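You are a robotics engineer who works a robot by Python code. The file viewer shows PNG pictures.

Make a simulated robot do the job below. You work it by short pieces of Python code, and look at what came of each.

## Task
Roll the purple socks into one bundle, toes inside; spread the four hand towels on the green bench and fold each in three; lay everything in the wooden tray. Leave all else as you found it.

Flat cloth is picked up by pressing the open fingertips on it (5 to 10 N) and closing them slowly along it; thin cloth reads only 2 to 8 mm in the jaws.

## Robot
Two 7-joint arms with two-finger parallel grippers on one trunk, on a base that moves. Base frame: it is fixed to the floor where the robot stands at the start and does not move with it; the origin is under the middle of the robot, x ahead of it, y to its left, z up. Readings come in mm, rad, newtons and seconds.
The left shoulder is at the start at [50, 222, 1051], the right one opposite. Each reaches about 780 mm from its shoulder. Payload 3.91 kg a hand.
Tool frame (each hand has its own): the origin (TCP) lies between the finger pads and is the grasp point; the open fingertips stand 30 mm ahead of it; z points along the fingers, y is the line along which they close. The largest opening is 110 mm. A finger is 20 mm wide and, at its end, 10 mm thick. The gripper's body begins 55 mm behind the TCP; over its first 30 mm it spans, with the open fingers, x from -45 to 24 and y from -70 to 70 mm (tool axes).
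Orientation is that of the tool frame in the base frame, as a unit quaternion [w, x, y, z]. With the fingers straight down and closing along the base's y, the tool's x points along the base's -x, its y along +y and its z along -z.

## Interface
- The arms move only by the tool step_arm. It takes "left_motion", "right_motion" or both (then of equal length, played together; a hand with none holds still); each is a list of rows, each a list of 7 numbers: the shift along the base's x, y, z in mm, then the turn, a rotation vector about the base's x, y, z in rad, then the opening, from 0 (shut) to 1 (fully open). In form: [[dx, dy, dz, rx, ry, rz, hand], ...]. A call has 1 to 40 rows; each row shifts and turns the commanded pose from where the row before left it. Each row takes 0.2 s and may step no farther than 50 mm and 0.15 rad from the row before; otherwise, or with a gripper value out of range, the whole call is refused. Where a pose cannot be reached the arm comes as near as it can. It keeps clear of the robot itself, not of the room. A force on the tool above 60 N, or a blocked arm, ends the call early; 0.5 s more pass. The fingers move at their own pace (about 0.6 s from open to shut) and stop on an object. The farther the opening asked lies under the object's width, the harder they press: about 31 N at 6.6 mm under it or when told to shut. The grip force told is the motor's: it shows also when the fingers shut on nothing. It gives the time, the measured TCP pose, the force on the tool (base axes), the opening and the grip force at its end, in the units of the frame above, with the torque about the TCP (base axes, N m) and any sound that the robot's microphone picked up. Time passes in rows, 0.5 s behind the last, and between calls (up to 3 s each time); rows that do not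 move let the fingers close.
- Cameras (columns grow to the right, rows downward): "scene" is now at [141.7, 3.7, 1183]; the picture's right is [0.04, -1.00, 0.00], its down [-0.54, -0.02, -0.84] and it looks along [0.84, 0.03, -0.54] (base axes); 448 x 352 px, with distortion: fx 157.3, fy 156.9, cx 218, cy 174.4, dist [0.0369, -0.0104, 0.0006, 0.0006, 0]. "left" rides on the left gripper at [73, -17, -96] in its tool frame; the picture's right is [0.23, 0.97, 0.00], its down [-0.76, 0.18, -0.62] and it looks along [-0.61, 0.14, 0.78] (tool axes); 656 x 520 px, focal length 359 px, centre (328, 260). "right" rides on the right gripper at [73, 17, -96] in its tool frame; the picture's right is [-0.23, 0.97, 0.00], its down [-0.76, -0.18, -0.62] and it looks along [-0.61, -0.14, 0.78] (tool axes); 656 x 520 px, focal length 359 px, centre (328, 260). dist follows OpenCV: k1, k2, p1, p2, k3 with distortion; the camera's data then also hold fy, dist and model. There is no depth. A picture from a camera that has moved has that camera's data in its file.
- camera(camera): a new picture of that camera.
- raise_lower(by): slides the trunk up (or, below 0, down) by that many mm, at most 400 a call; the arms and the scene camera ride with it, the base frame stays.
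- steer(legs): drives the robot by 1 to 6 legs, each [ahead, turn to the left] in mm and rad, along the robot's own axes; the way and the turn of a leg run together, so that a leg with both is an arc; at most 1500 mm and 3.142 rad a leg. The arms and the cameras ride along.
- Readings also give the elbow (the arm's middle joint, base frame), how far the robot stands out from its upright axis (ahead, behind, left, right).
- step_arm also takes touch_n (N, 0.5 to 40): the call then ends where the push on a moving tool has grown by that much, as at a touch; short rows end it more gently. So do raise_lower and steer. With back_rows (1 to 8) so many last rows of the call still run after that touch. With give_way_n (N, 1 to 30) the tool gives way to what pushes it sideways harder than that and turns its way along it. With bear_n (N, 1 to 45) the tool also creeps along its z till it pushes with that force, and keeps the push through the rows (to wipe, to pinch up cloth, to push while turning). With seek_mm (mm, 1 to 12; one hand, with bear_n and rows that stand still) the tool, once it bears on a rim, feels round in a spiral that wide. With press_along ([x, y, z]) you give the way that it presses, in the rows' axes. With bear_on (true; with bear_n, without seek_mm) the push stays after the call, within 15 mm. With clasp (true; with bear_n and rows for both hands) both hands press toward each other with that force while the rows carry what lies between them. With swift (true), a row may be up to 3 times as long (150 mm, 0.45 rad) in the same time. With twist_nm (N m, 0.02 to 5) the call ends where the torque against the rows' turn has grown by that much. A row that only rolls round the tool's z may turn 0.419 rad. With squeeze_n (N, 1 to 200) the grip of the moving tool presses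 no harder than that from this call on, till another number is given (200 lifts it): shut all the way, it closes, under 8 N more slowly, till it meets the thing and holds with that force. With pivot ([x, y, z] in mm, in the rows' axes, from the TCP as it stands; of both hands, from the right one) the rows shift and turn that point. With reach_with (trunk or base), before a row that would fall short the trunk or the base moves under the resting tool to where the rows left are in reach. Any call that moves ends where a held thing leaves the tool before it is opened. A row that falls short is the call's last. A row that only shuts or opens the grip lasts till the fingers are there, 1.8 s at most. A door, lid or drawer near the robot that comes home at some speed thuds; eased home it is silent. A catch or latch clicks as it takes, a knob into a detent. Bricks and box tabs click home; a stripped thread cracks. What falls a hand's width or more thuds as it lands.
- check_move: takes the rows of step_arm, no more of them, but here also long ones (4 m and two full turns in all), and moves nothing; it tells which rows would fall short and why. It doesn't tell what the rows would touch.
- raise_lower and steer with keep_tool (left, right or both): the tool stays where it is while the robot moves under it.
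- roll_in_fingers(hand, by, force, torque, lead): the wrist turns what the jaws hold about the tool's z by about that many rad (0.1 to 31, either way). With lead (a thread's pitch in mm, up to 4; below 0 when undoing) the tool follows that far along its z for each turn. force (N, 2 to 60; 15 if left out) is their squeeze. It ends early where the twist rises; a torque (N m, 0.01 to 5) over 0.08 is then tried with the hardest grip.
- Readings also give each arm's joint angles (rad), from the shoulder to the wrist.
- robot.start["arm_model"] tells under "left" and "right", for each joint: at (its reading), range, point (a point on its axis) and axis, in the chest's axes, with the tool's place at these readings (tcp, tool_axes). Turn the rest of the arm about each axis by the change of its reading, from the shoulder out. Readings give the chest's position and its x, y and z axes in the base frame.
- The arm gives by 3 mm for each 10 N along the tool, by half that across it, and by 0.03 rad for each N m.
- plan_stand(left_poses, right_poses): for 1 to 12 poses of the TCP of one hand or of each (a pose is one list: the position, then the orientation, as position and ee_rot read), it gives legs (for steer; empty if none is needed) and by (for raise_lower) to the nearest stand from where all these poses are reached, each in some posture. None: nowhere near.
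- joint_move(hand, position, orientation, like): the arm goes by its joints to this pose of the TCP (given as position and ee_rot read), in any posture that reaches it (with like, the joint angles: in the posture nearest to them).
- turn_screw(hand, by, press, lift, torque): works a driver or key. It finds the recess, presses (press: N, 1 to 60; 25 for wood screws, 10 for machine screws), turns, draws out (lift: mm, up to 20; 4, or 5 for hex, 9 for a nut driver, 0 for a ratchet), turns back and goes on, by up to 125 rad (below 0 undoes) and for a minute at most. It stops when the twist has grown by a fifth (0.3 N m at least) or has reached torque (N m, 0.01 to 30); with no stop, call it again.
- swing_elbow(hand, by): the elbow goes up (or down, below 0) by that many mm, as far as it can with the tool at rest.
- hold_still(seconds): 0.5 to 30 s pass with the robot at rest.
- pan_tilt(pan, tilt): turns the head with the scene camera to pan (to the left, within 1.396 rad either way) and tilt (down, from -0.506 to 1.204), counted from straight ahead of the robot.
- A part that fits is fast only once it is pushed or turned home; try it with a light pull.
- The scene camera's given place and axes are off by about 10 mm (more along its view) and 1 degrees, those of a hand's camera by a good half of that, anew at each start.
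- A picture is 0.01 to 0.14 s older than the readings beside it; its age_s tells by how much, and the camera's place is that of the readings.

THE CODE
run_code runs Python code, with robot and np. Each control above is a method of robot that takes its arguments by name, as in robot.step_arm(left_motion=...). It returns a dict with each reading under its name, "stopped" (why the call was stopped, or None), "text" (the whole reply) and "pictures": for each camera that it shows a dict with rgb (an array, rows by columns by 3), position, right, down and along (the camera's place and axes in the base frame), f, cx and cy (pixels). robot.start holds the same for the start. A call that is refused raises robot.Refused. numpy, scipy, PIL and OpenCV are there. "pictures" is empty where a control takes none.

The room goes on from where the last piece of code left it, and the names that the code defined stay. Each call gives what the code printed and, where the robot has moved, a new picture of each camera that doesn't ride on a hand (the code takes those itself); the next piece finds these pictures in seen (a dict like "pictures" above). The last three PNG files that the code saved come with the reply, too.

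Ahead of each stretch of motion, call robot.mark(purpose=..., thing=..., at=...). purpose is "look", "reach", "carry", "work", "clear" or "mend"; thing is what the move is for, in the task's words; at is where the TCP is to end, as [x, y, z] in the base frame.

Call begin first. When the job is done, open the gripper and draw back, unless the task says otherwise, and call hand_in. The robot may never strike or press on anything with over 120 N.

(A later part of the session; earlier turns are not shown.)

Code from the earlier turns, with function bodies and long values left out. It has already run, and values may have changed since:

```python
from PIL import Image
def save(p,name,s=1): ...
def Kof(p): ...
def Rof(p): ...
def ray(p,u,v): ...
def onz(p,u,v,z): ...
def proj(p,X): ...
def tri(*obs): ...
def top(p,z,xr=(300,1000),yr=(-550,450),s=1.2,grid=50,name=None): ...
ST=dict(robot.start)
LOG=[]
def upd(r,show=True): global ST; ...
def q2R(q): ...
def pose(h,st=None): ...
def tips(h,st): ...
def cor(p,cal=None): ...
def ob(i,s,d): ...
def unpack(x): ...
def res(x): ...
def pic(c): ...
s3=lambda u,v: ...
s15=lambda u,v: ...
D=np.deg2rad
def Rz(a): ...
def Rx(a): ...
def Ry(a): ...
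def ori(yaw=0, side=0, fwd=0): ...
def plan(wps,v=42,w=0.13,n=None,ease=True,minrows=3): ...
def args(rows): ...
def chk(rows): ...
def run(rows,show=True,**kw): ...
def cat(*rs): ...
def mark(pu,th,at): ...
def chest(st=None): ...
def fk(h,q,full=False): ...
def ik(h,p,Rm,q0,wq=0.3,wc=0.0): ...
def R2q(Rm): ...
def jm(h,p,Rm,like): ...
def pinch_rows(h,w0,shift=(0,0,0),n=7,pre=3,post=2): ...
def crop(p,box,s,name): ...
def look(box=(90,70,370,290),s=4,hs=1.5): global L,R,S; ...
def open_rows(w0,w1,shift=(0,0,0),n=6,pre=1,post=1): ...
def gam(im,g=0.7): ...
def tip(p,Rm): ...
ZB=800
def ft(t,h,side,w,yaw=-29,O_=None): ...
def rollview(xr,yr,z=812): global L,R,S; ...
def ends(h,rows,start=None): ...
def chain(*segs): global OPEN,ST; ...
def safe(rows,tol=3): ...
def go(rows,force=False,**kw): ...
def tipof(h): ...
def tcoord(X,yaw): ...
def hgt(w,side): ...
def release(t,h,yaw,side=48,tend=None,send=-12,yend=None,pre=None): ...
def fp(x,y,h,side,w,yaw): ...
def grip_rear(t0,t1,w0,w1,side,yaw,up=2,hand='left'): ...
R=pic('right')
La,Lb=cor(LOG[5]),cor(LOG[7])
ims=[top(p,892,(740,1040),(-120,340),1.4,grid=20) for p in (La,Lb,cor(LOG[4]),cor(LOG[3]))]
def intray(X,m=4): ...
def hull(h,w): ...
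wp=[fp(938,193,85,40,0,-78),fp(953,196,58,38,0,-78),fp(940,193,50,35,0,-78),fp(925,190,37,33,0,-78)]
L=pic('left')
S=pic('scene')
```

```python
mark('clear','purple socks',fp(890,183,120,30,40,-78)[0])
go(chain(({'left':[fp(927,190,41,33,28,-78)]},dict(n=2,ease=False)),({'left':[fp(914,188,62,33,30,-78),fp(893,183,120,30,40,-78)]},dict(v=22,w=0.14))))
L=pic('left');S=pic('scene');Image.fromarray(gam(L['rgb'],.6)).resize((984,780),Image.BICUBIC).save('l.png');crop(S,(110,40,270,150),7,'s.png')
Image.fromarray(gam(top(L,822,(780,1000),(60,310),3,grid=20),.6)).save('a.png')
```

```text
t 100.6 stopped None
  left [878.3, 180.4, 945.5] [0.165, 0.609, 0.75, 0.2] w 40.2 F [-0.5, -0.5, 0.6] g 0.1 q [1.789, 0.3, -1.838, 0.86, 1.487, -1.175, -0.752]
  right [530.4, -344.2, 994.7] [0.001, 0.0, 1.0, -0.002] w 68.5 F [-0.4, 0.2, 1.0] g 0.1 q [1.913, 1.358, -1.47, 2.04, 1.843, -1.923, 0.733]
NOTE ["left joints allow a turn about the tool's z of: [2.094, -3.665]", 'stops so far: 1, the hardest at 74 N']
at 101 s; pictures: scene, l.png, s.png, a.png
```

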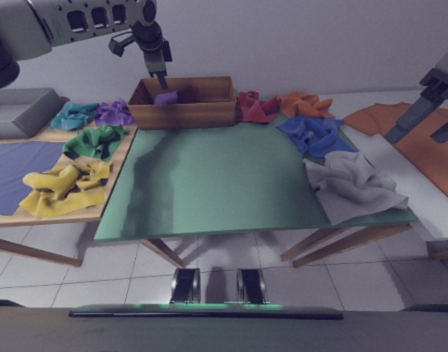

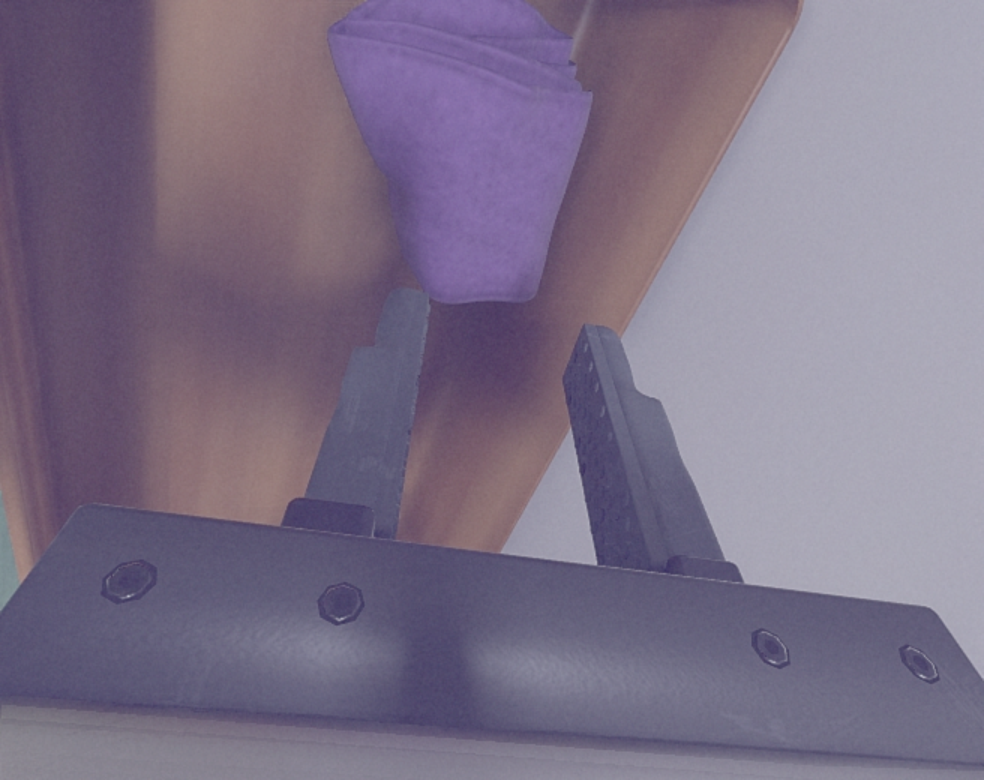

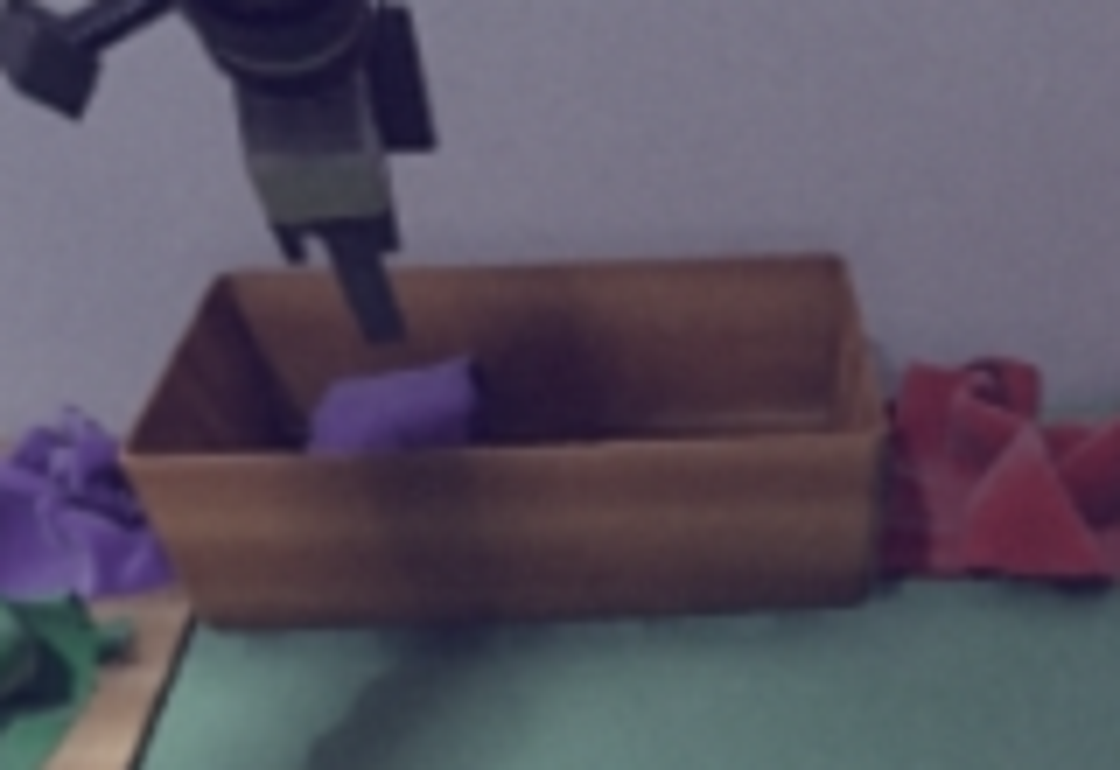

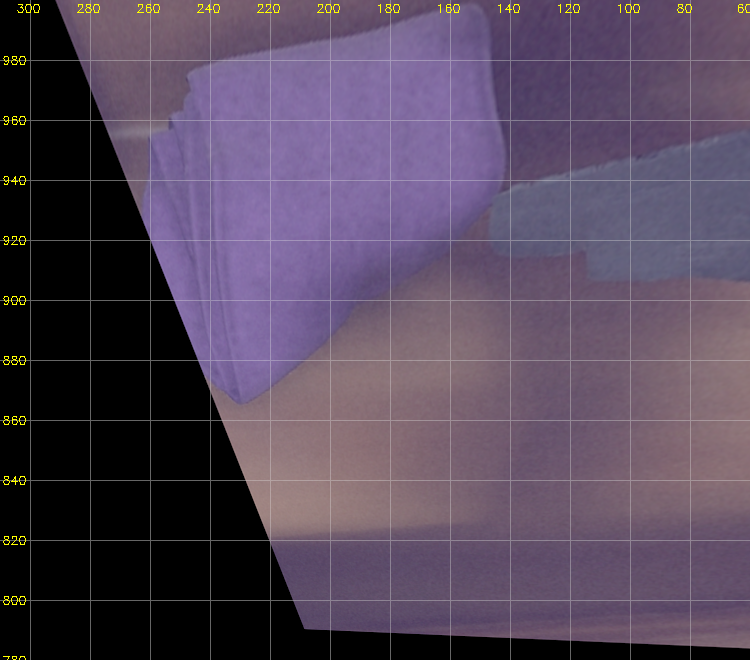

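```python
Ra,Rb,Rc=cor(LOG[2]),cor(LOG[6]),pic('right')
S=pic('scene')
ims=[top(p,804,(420,600),(-480,-230),2.5,grid=20) for p in (Ra,Rb,Rc,S)]
Image.fromarray(np.vstack([np.hstack(ims[:2]),np.hstack(ims[2:])])).save('a.png')
print(tri((Rb,*s15(42,58)),(Rc,*s15(234,121))))
print('c3',tri((Rb,*s15(272,325)),(Rc,*s15(403,379))))
```

```text
(array([ 496.3, -461.3,  797.6]), [0.3, 0.3])
c3 (array([ 672.4, -436.6,  785.6]), [3.4, 3.4])
at 101 s; pictures: a.png
```

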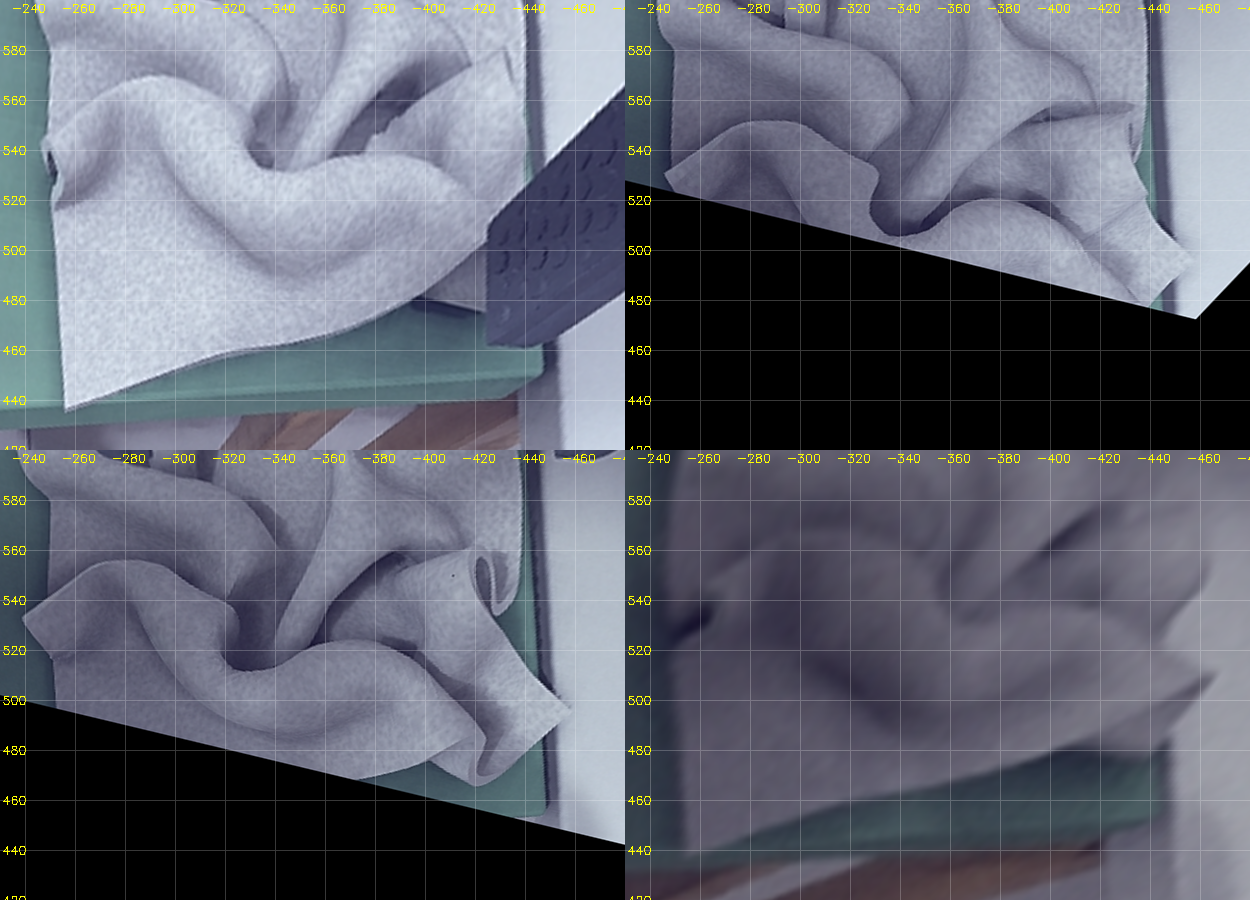

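```python
print('white',tri((cor(LOG[0]),*s3(1183,737)),(cor(LOG[2]),*s15(172,258))))
wl=[fp(740,60,165,15,34,-85),fp(500,-235,90,0,30,-97),fp(468,-272,45,0,30,-99),fp(468,-272,9,0,30,-99)]
wr=[fp(520,-400,150,0,50,45),fp(507,-435,90,0,30,115),fp(505,-435,45,0,30,125),fp(505,-435,9,0,30,125)]
rows=plan({'left':wl,'right':wr},v=42,w=0.13)
safe(rows);print(len(rows['left']));c=chk(rows)
```

```text
white (array([ 423.4, -475.2,  774.8]), [3.1, 3.1])
20
left hand would fall short: row 16, 17, 18, 19 (row 16: joint 2 at its end (1 is at the shoulder); short by 17.0 mm and 0.017 rad; no clear posture reaches the last pose from here; it does with the tool turned by [-0.524, 0.087, 0.0] rad about the base axes; with reach_with the robot looks for a place from which the rows are in reach)
at 101 s; pictures: scene
```

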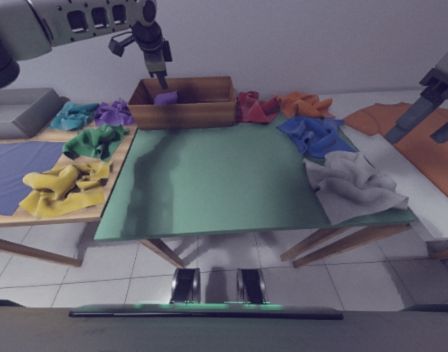

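```python
def G(x,y,h,yaw,w,side=0,fwd=0):
    Rm=ori(yaw,side,fwd); return (tip([x,y,ZB+h],Rm),Rm,w)
for f in(12,18,25):
    wl=[G(740,60,165,-85,34,15,5),G(500,-235,90,-97,30,0,f),G(468,-275,45,-99,30,0,f),G(468,-275,11,-99,30,0,f)]
    rows=plan({'left':wl,'right':wr},v=42,w=0.13)
    safe(rows);print(f,len(rows['left']));c=chk(rows)
    if 'every' in c['text']: break
```

```text
12 20
left hand would fall short: row 18, 19 (row 18: joint 2 at its end (1 is at the shoulder); short by 37.0 mm and 0.017 rad; no clear posture reaches the last pose from here; it does with the tool turned by [-0.209, -0.157, 0.035] rad about the base axes; with reach_with the robot looks for a place from which the rows are in reach)
18 20
left hand would fall short: row 19 (row 19: joint 2 at its end (1 is at the shoulder); short by 18.0 mm and 0.017 rad; no clear posture reaches the last pose from here; it does with the tool turned by [-0.209, -0.14, 0.052] rad about the base axes; with reach_with the robot looks for a place from which the rows are in reach)
25 20
every row is in reach
at 101 s; pictures: scene
```

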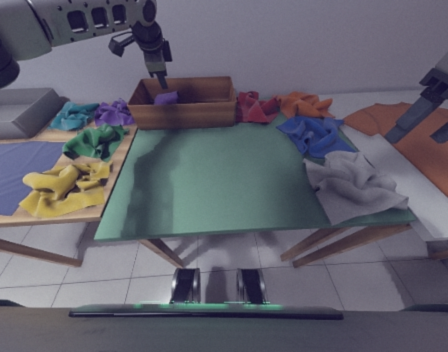

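```python
f=28
wl=[G(740,60,165,-85,34,15,8),G(500,-235,90,-97,30,0,f),G(468,-276,45,-99,30,0,f),G(468,-276,13,-99,30,0,f)]
wr=[fp(520,-400,150,0,50,45),fp(507,-435,90,0,30,115),fp(505,-434,45,0,30,125),fp(505,-434,10,0,30,125)]
rows=plan({'left':wl,'right':wr},v=42,w=0.13)
q,e=ik('left',wl[-1][0],wl[-1][1],[1.7,-0.3,-2,1.2,2,-1.2,-0.5],wq=1);print(q.round(2),e,fk('left',q,True)[2].round())
mark('reach','grey hand towel',wl[-1][0])
go(rows);look((200,80,448,260))
```

```text
[ 1.77 -0.36 -1.88  1.44  1.81 -0.74  0.01] 0.010896272897584016 [[ 242.  157. 1051.]
 [ 243.  222. 1051.]
 [ 324.  190. 1068.]
 [ 510.   98. 1099.]
 [ 514.    8. 1073.]
 [ 484. -174. 1007.]
 [ 480. -199.  959.]]
t 105.2 stopped None
  left [469.6, -261.3, 839.2] [0.156, 0.738, 0.631, -0.184] w 31.3 F [-0.4, 1.8, 1.8] g 0.0 q [1.641, -0.328, -1.778, 1.447, 1.648, -0.866, 0.042]
  right [504.8, -434.1, 839.6] [0.002, 0.887, -0.461, -0.002] w 29.7 F [0.1, -0.3, -0.3] g 0.2 q [1.674, 1.672, -1.747, 2.047, 1.529, -1.515, -1.808]
NOTE ["left joints allow a turn about the tool's z of: [2.967, -2.967]", "right joints allow a turn about the tool's z of: [4.712, -1.047]", 'stops so far: 1, the hardest at 74 N']
at 105 s; pictures: scene, l.png, r.png, s.png
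```

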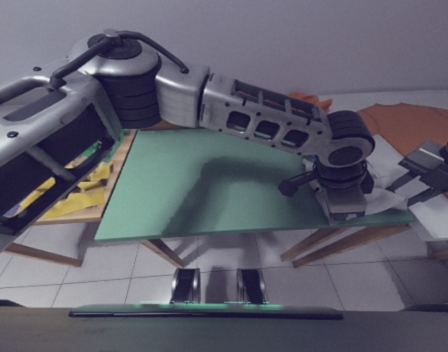

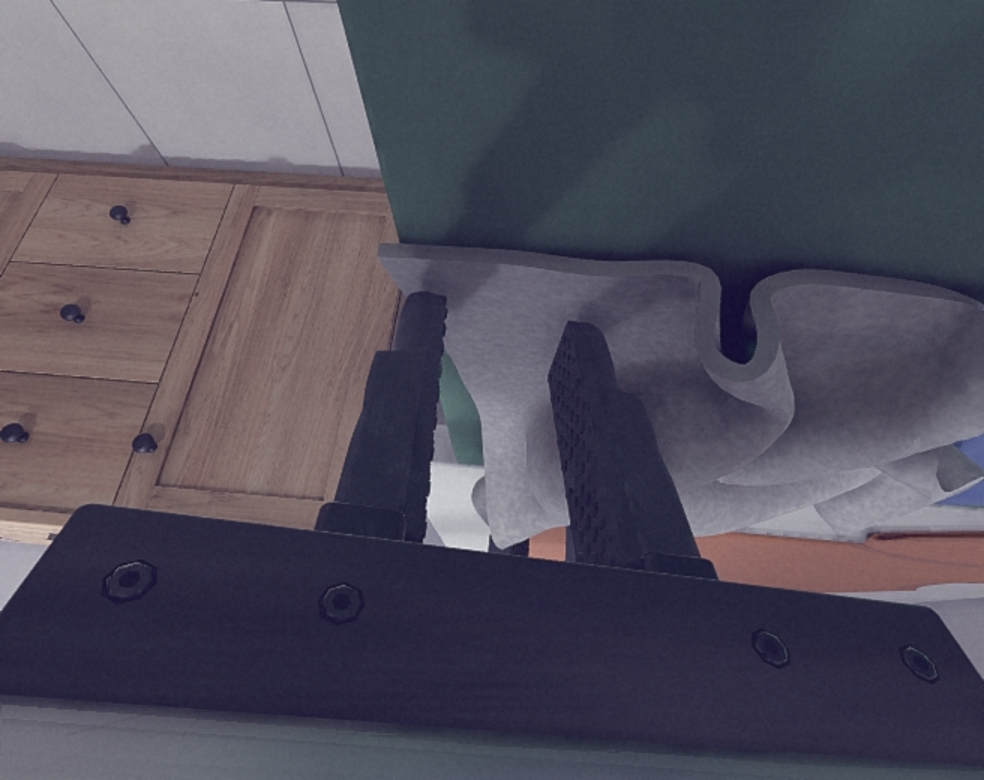

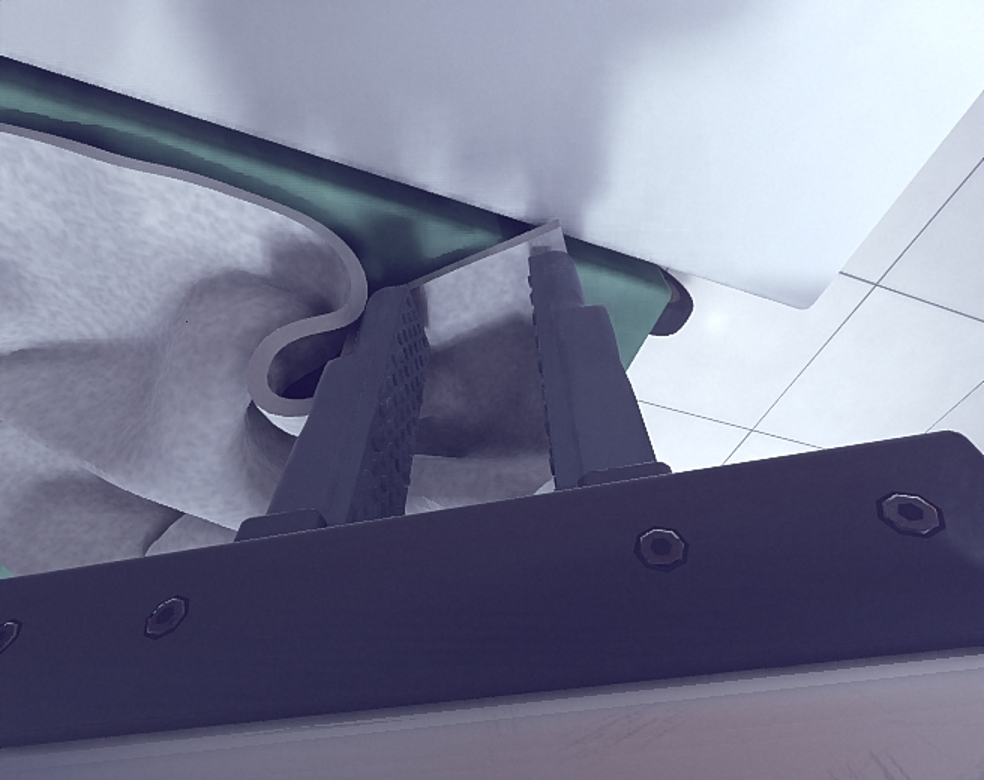

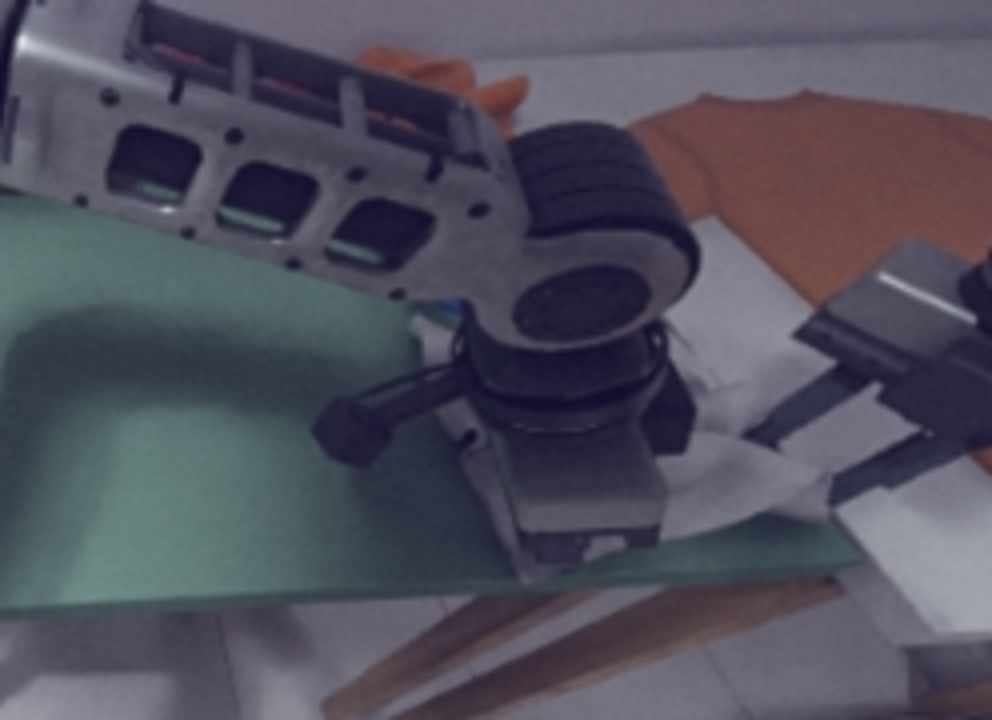

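```python
rl=pinch_rows('left',30,n=5,pre=3);rr=pinch_rows('right',30,n=5,pre=3);rr[0,:3]=[-1.7,2.5,0]
mark('work','grey hand towel',pose('left')[0]-[0,2,5])
run({'left':rl,'right':rr},bear_n=7)
look((200,80,448,260),hs=1)
```

```text
t 117.6 stopped None
  left [468.8, -266.3, 833.8] [0.158, 0.737, 0.63, -0.185] w 0.0 F [-0.7, 2.6, 6.0] g 18.5 q [1.618, -0.346, -1.782, 1.422, 1.632, -0.86, 0.037]
  right [503.3, -430.9, 833.8] [0.004, 0.886, -0.463, 0.004] w 6.2 F [-0.6, -0.5, 6.9] g 6.8 q [1.648, 1.672, -1.749, 2.063, 1.506, -1.489, -1.785]
NOTE ["left joints allow a turn about the tool's z of: [2.967, -2.967]", "right joints allow a turn about the tool's z of: [4.712, -1.047]", 'stops so far: 1, the hardest at 74 N']
at 118 s; pictures: scene, l.png, r.png, s.png
```

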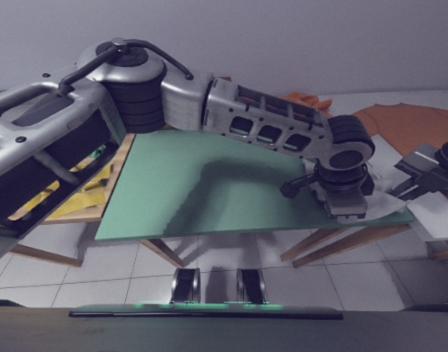

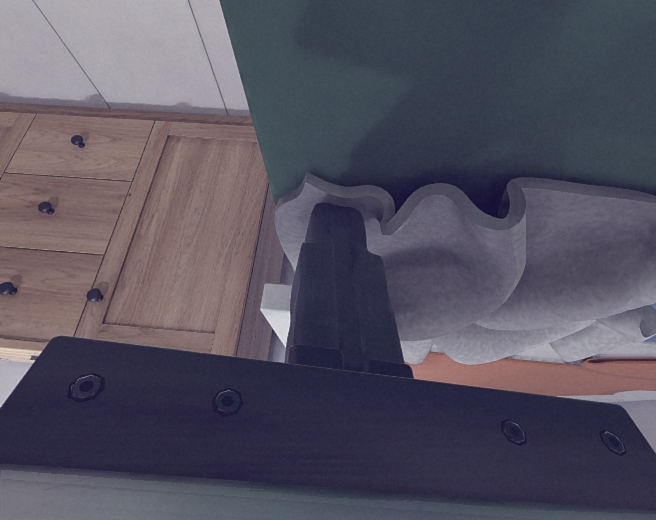

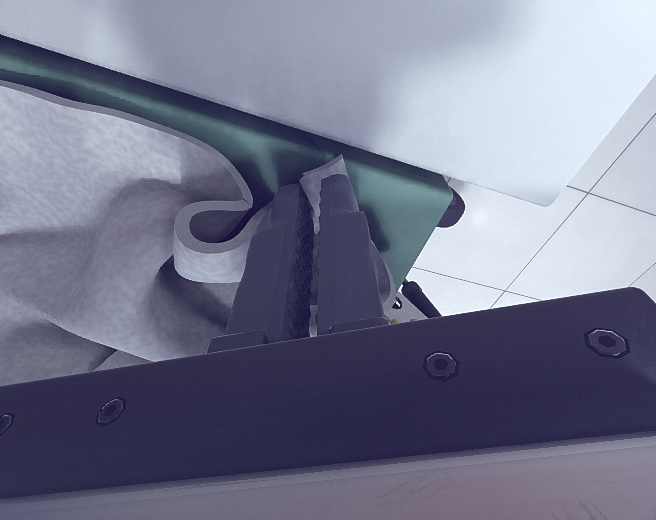

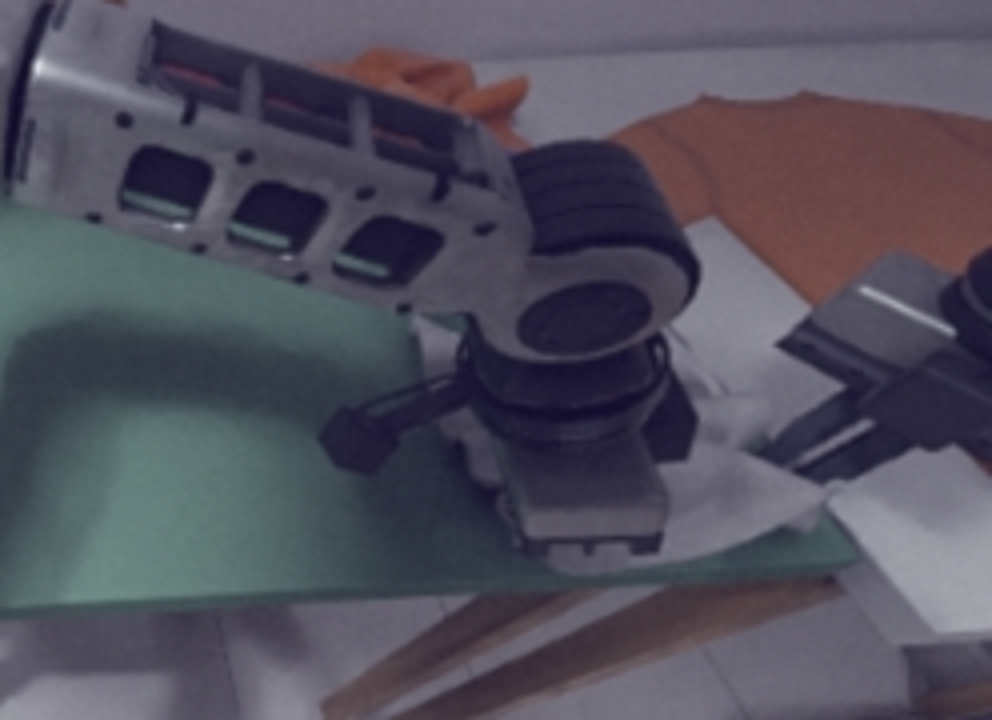

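```python
mark('mend','grey hand towel',G(481,-277,12,-99,46,0,28)[0])
go(chain(({'left':[G(468,-278,20,-99,0,0,28)]},dict(n=2,ease=False)),({'left':[G(481,-277,22,-99,46,0,28)]},dict(n=3,ease=False)),({'left':[G(481,-277,11,-99,46,0,28)]},dict(n=2,ease=False))))
L=pic('left');save(L,'l.png',1.5)
```

```text
t 120.2 stopped None
  left [483.8, -263.2, 834.7] [0.157, 0.738, 0.631, -0.182] w 46.0 F [0.2, 1.7, 1.4] g 0.0 q [1.604, -0.33, -1.768, 1.389, 1.649, -0.888, -0.019]
  right [503.4, -430.9, 833.7] [0.004, 0.886, -0.463, 0.003] w 6.2 F [-1.3, -0.7, 7.1] g 5.9 q [1.649, 1.672, -1.747, 2.063, 1.508, -1.489, -1.785]
NOTE ["left joints allow a turn about the tool's z of: [2.967, -3.142]", 'stops so far: 1, the hardest at 74 N']
at 120 s; pictures: scene, l.png
```

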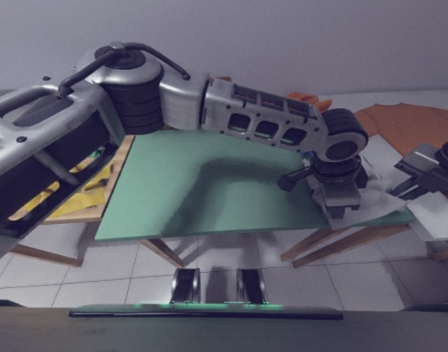

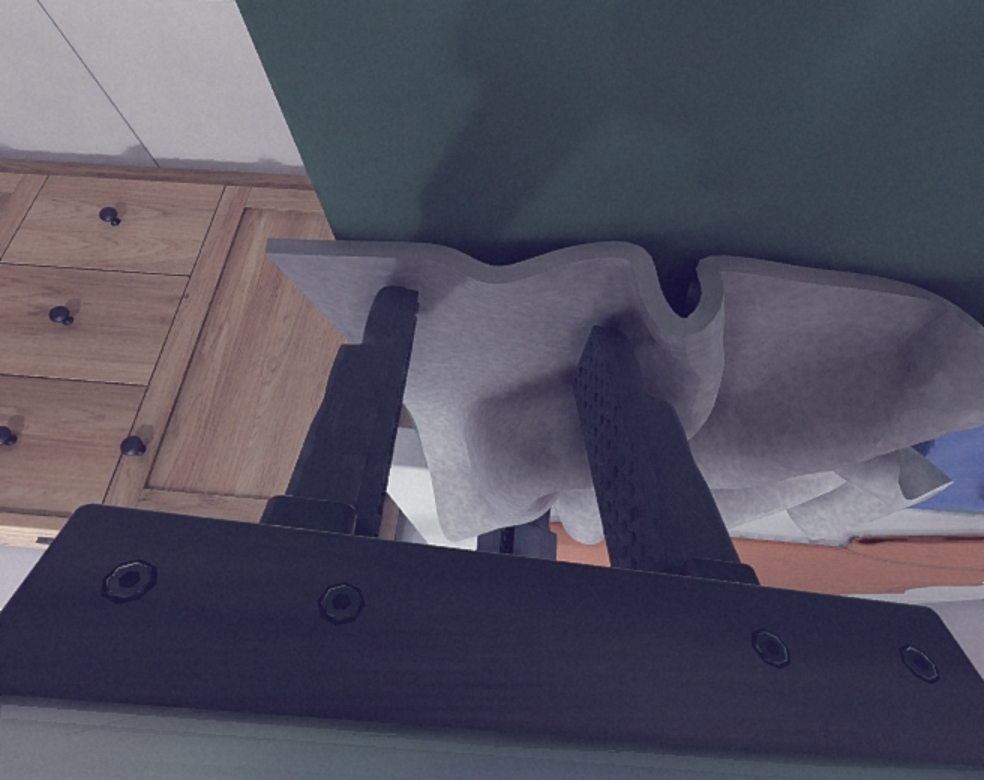

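```python
rl=pinch_rows('left',46,n=6,pre=2);rl[0,:3]=[-5,1,0]
mark('mend','grey hand towel',pose('left')[0]-[5,2,2])
run({'left':rl},bear_n=8)
L=pic('left');save(L,'l.png',1.5)
```

```text
t 123.6 stopped None
  left [478.1, -264.7, 833.5] [0.158, 0.739, 0.629, -0.182] w 4.6 F [0.3, 2.2, 8.1] g 25.6 q [1.602, -0.337, -1.77, 1.4, 1.634, -0.883, -0.002]
  right [503.3, -430.9, 833.8] [0.004, 0.886, -0.463, 0.004] w 6.2 F [-0.8, -0.6, 6.7] g 6.2 q [1.648, 1.672, -1.749, 2.063, 1.506, -1.487, -1.785]
NOTE ["left joints allow a turn about the tool's z of: [2.967, -2.967]", 'stops so far: 1, the hardest at 74 N']
at 124 s; pictures: scene, l.png
```

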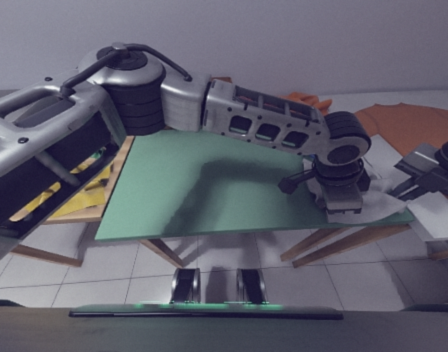

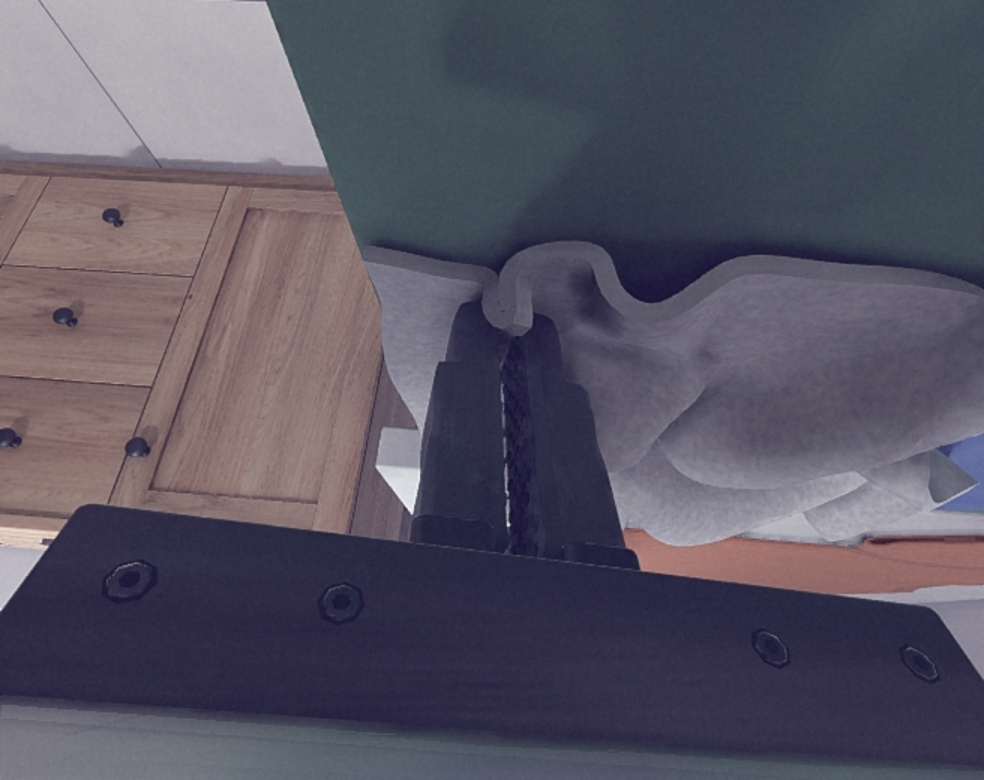

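```python
wl=[G(490,-255,85,-96,0,0,26),G(560,-90,245,-92,0,12,10),G(700,138,305,-90,0,28,0)]
wr=[G(503,-436,85,112,0,0,0),G(560,-295,245,96,0,-12,0),G(700,-78,305,90,0,-28,0)]
mark('carry','grey hand towel',wl[-1][0])
go(plan({'left':wl,'right':wr},v=38,w=0.13))
look((90,0,370,220))
```

```text
t 128.0 stopped None
  left [686.6, 138.3, 1128.7] [0.169, 0.685, 0.688, 0.17] w 4.4 F [-1.3, -1.3, 1.7] g 25.2 q [2.175, 0.586, -1.573, 1.585, 1.669, -1.637, -0.562]
  right [684.6, -79.0, 1126.8] [-0.174, 0.689, -0.683, 0.166] w 3.2 F [1.0, -0.5, -0.6] g 30.8 q [2.077, 0.419, -1.44, 1.52, 1.59, -1.7, -0.475]
NOTE ["left joints allow a turn about the tool's z of: [2.443, -3.491]", "right joints allow a turn about the tool's z of: [3.491, -2.443]", 'stops so far: 1, the hardest at 74 N']
at 128 s; pictures: scene, l.png, r.png, s.png
```

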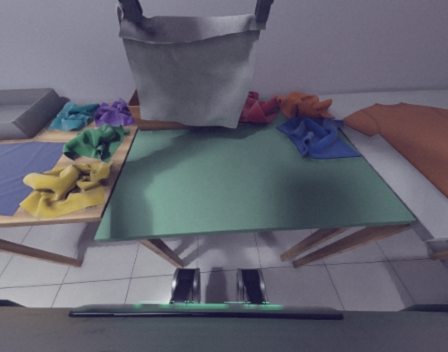

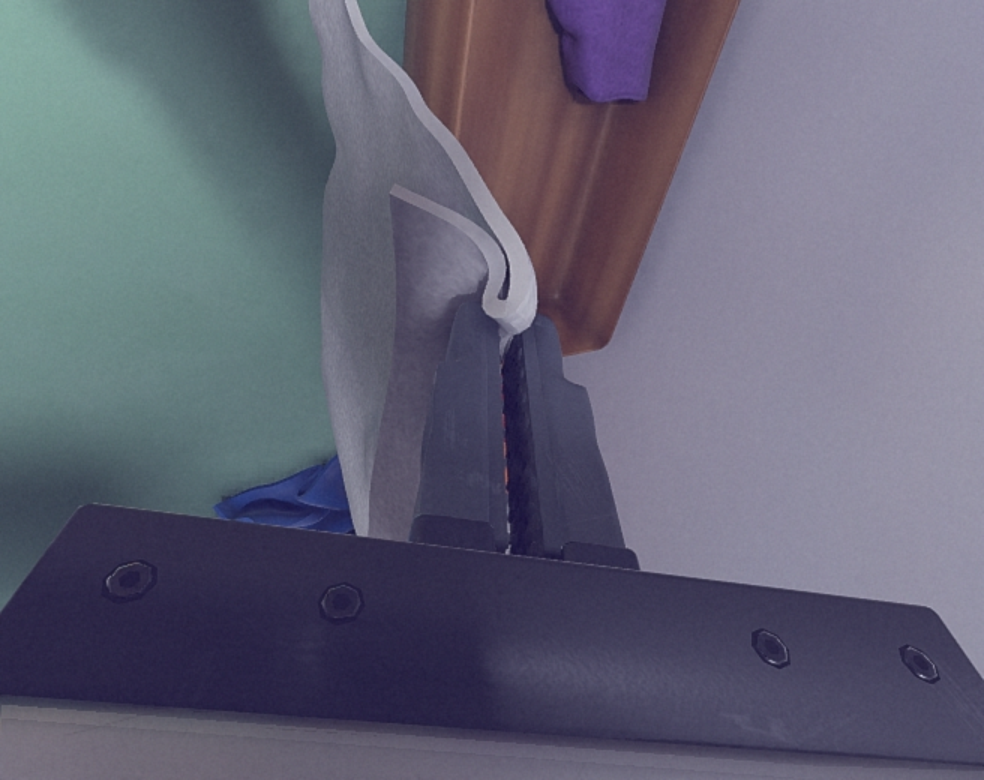

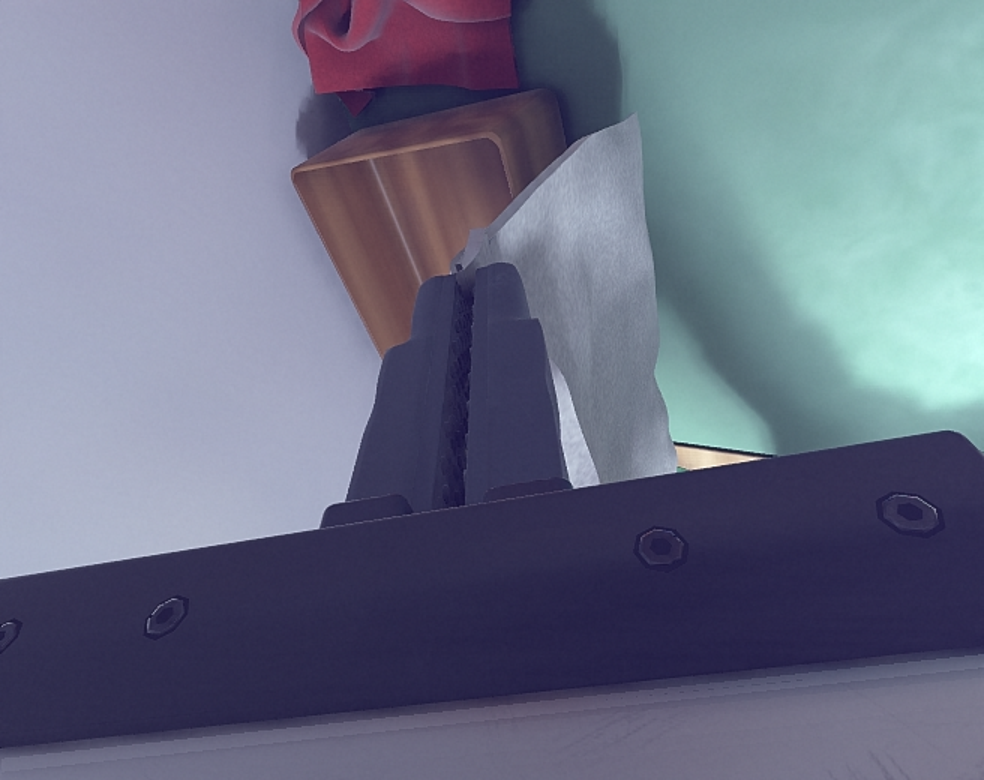

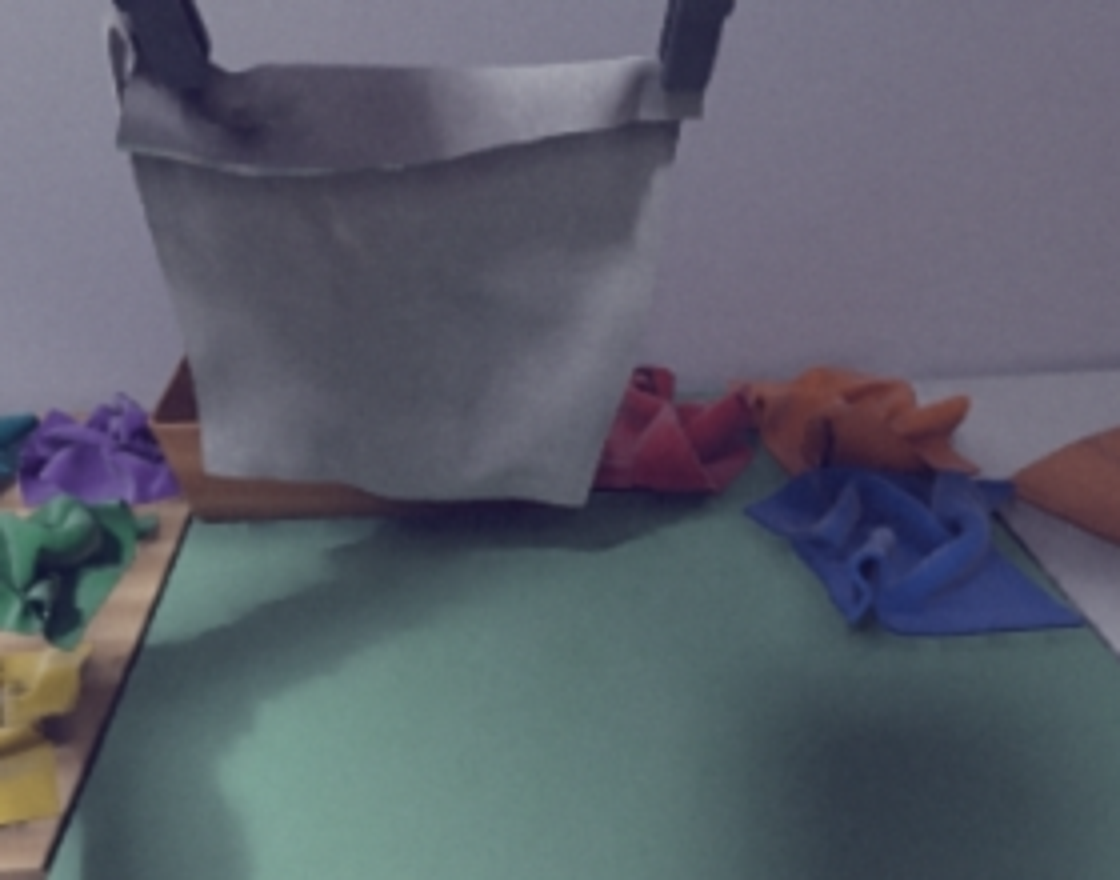

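```python
def onx(p,u,v,x):
    o,r=ray(p,u,v); return o+r*(x-o[0])/r[0]
def sc(u,v,x0=90,y0=0,s=4): return ((u+.5)/s-.5+x0,(v+.5)/s-.5+y0)
for uv in((205,472),(400,498),(585,505),(117,148),(703,117),(280,176)): print(onx(S,*sc(*uv),700).round())
print(tri((S,*sc(585,505)),(R,*s15(637,113))))
```

```text
[700. 210. 905.]
[700.  79. 885.]
[700. -55. 878.]
[ 700.  181. 1075.]
[ 700.  -91. 1084.]
[ 700.  108. 1065.]
(array([723.9, -53.6, 863.5]), [4.1, 4.1])
at 128 s; pictures: none, as the robot has not moved
```

```python
yl,yr=138,-80
wl=[G(748,yl,235,-90,0,28),G(660,yl,135,-90,0,18),G(556,yl,38,-90,0,0),G(534,yl,26,-90,0,-8),G(535,yl,12,-90,0,-10)]
wr=[G(745,yr,262,90,0,-28),G(650,yr,155,90,0,-18),G(528,yr,38,90,0,0),G(499,yr,24,90,0,8),G(499,yr,12,90,0,10)]
mark('work','grey hand towel',wl[-1][0])
go(plan({'left':wl,'right':wr},v=32,w=0.13))
wl=[G(522,yl,16,-90,40,-10)];wr=[G(490,yr,15,90,32,10)]
wl2=[G(505,yl+15,60,-90,44,0)];wr2=[G(485,yr+5,60,90,44,0)]
mark('clear','grey hand towel',wl2[-1][0])
go(chain(({'left':wl,'right':wr},dict(n=3,ease=False)),({'left':wl2,'right':wr2},dict(n=3,ease=False))))
def tv(xr=(410,800),yr=(-200,280),s=1.3,z=803,g=.8):
    global S,L,R
    L=pic('left');R=pic('right');S=pic('scene')
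    Image.fromarray(gam(top(S,z,xr,yr,2.4),g)).save('s.png')
    Image.fromarray(gam(np.hstack([top(L,z,xr,yr,s),top(R,z,xr,yr,s)]),g)).save('a.png')
tv()
```

```text
t 132.1 stopped None
  left [539.3, 137.7, 841.4] [-0.061, 0.704, 0.704, -0.062] w 4.1 F [-0.1, -0.1, 1.2] g 24.1 q [1.705, 0.73, -1.813, 2.039, 1.763, -1.438, -0.302]
  right [504.0, -80.2, 841.5] [-0.062, -0.704, 0.705, 0.06] w 3.2 F [-0.8, -0.1, -1.2] g 30.9 q [1.569, 0.565, -1.656, 2.089, 1.698, -1.508, -0.058]
NOTE ["left joints allow a turn about the tool's z of: [2.618, -3.316]", "right joints allow a turn about the tool's z of: [3.491, -2.967]", 'stops so far: 1, the hardest at 74 N']
t 133.9 stopped None
  left [505.2, 153.5, 890.5] [-0.002, 0.707, 0.707, 0.002] w 44.2 F [0.0, -0.4, -0.6] g 0.0 q [1.836, 0.86, -1.744, 2.311, 1.717, -1.482, -0.14]
  right [484.9, -74.6, 890.6] [0.0, -0.707, 0.708, 0.0] w 44.2 F [0.7, -0.4, -0.8] g 0.1 q [1.689, 0.553, -1.576, 2.26, 1.686, -1.552, 0.133]
NOTE ["left joints allow a turn about the tool's z of: [2.793, -3.142]", "right joints allow a turn about the tool's z of: [3.665, -3.142]", 'stops so far: 1, the hardest at 74 N']
at 134 s; pictures: scene, s.png, a.png
```

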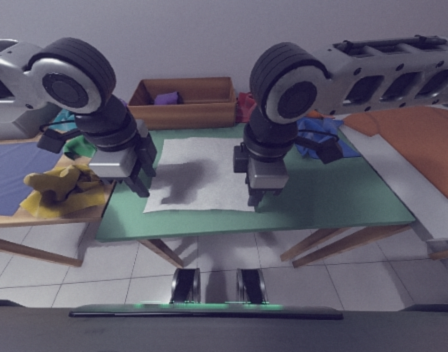

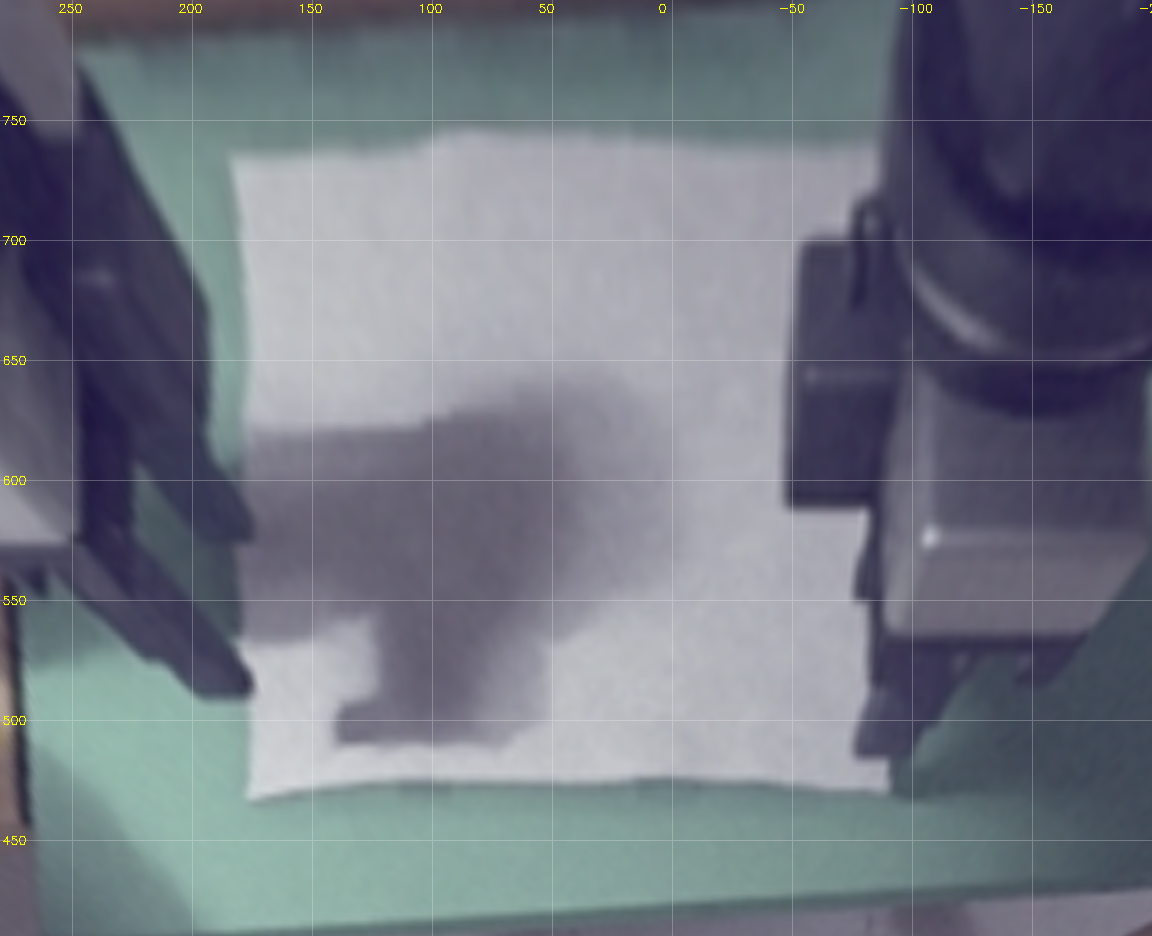

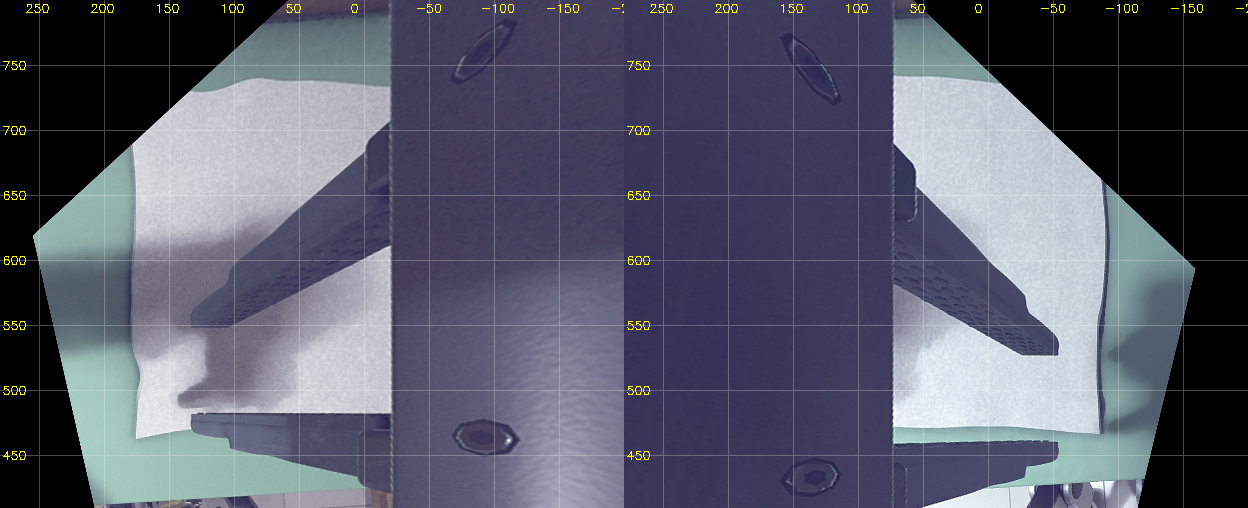

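```python
def peg(pl,pr,d,w0=36,lip=6,N=8,thing='hand towel',h0=None,via=None,th=3.5,ang=0):
    """pl,pr: points on the edge (x,y) for left/right; d=+1: cloth lies beyond (+x), -1: toward the robot"""
    n=d*np.array([np.cos(D(ang)),np.sin(D(ang))]);cl=np.array(pl)+n*(lip+w0/2);cr=np.array(pr)+n*(lip+w0/2)
    wl=[G(*cl,th+22,-90+ang,w0),G(*cl,th+3,-90+ang,w0)];wr=[G(*cr,th+22,90+ang,w0),G(*cr,th+3,90+ang,w0)]
    if via: wl=via[0]+wl;wr=via[1]+wr
    mark('reach',thing,wl[-1][0])
    go(plan({'left':wl,'right':wr},v=34 if via else 20,w=0.14),show=False)
    sh=np.r_[n*(w0/2-3),0]
    mark('work',thing,wl[-1][0]+sh)
    run({'left':pinch_rows('left',w0,sh,n=5,pre=2),'right':pinch_rows('right',w0,sh,n=5,pre=2)},bear_n=N)
def both(g=1):
    global L,R,S
    L=pic('left');R=pic('right');S=pic('scene')
    Image.fromarray(gam(np.hstack([L['rgb'],R['rgb']]),g)).save('b.png')
peg((465,159),(467,-71),+1,thing='grey hand towel');both()
```

```text
NOTE ["left joints allow a turn about the tool's z of: [2.793, -2.967]", "right joints allow a turn about the tool's z of: [2.793, -3.142]", 'stops so far: 1, the hardest at 74 N']
t 137.4 stopped None
  left [503.3, 157.8, 833.0] [0.002, 0.708, 0.706, -0.001] w 6.9 F [-3.1, -0.2, 9.0] g 4.9 q [1.721, 0.871, -1.855, 2.321, 1.525, -1.375, -0.131]
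  right [505.7, -71.1, 834.0] [-0.001, 0.708, -0.706, -0.001] w 6.4 F [-2.0, -0.6, 6.1] g 6.8 q [1.593, 0.536, -1.7, 2.18, 1.52, -1.461, 0.07]
NOTE ["left joints allow a turn about the tool's z of: [2.793, -3.142]", "right joints allow a turn about the tool's z of: [2.967, -2.967]", 'stops so far: 1, the hardest at 74 N']
at 137 s; pictures: scene, b.png
```

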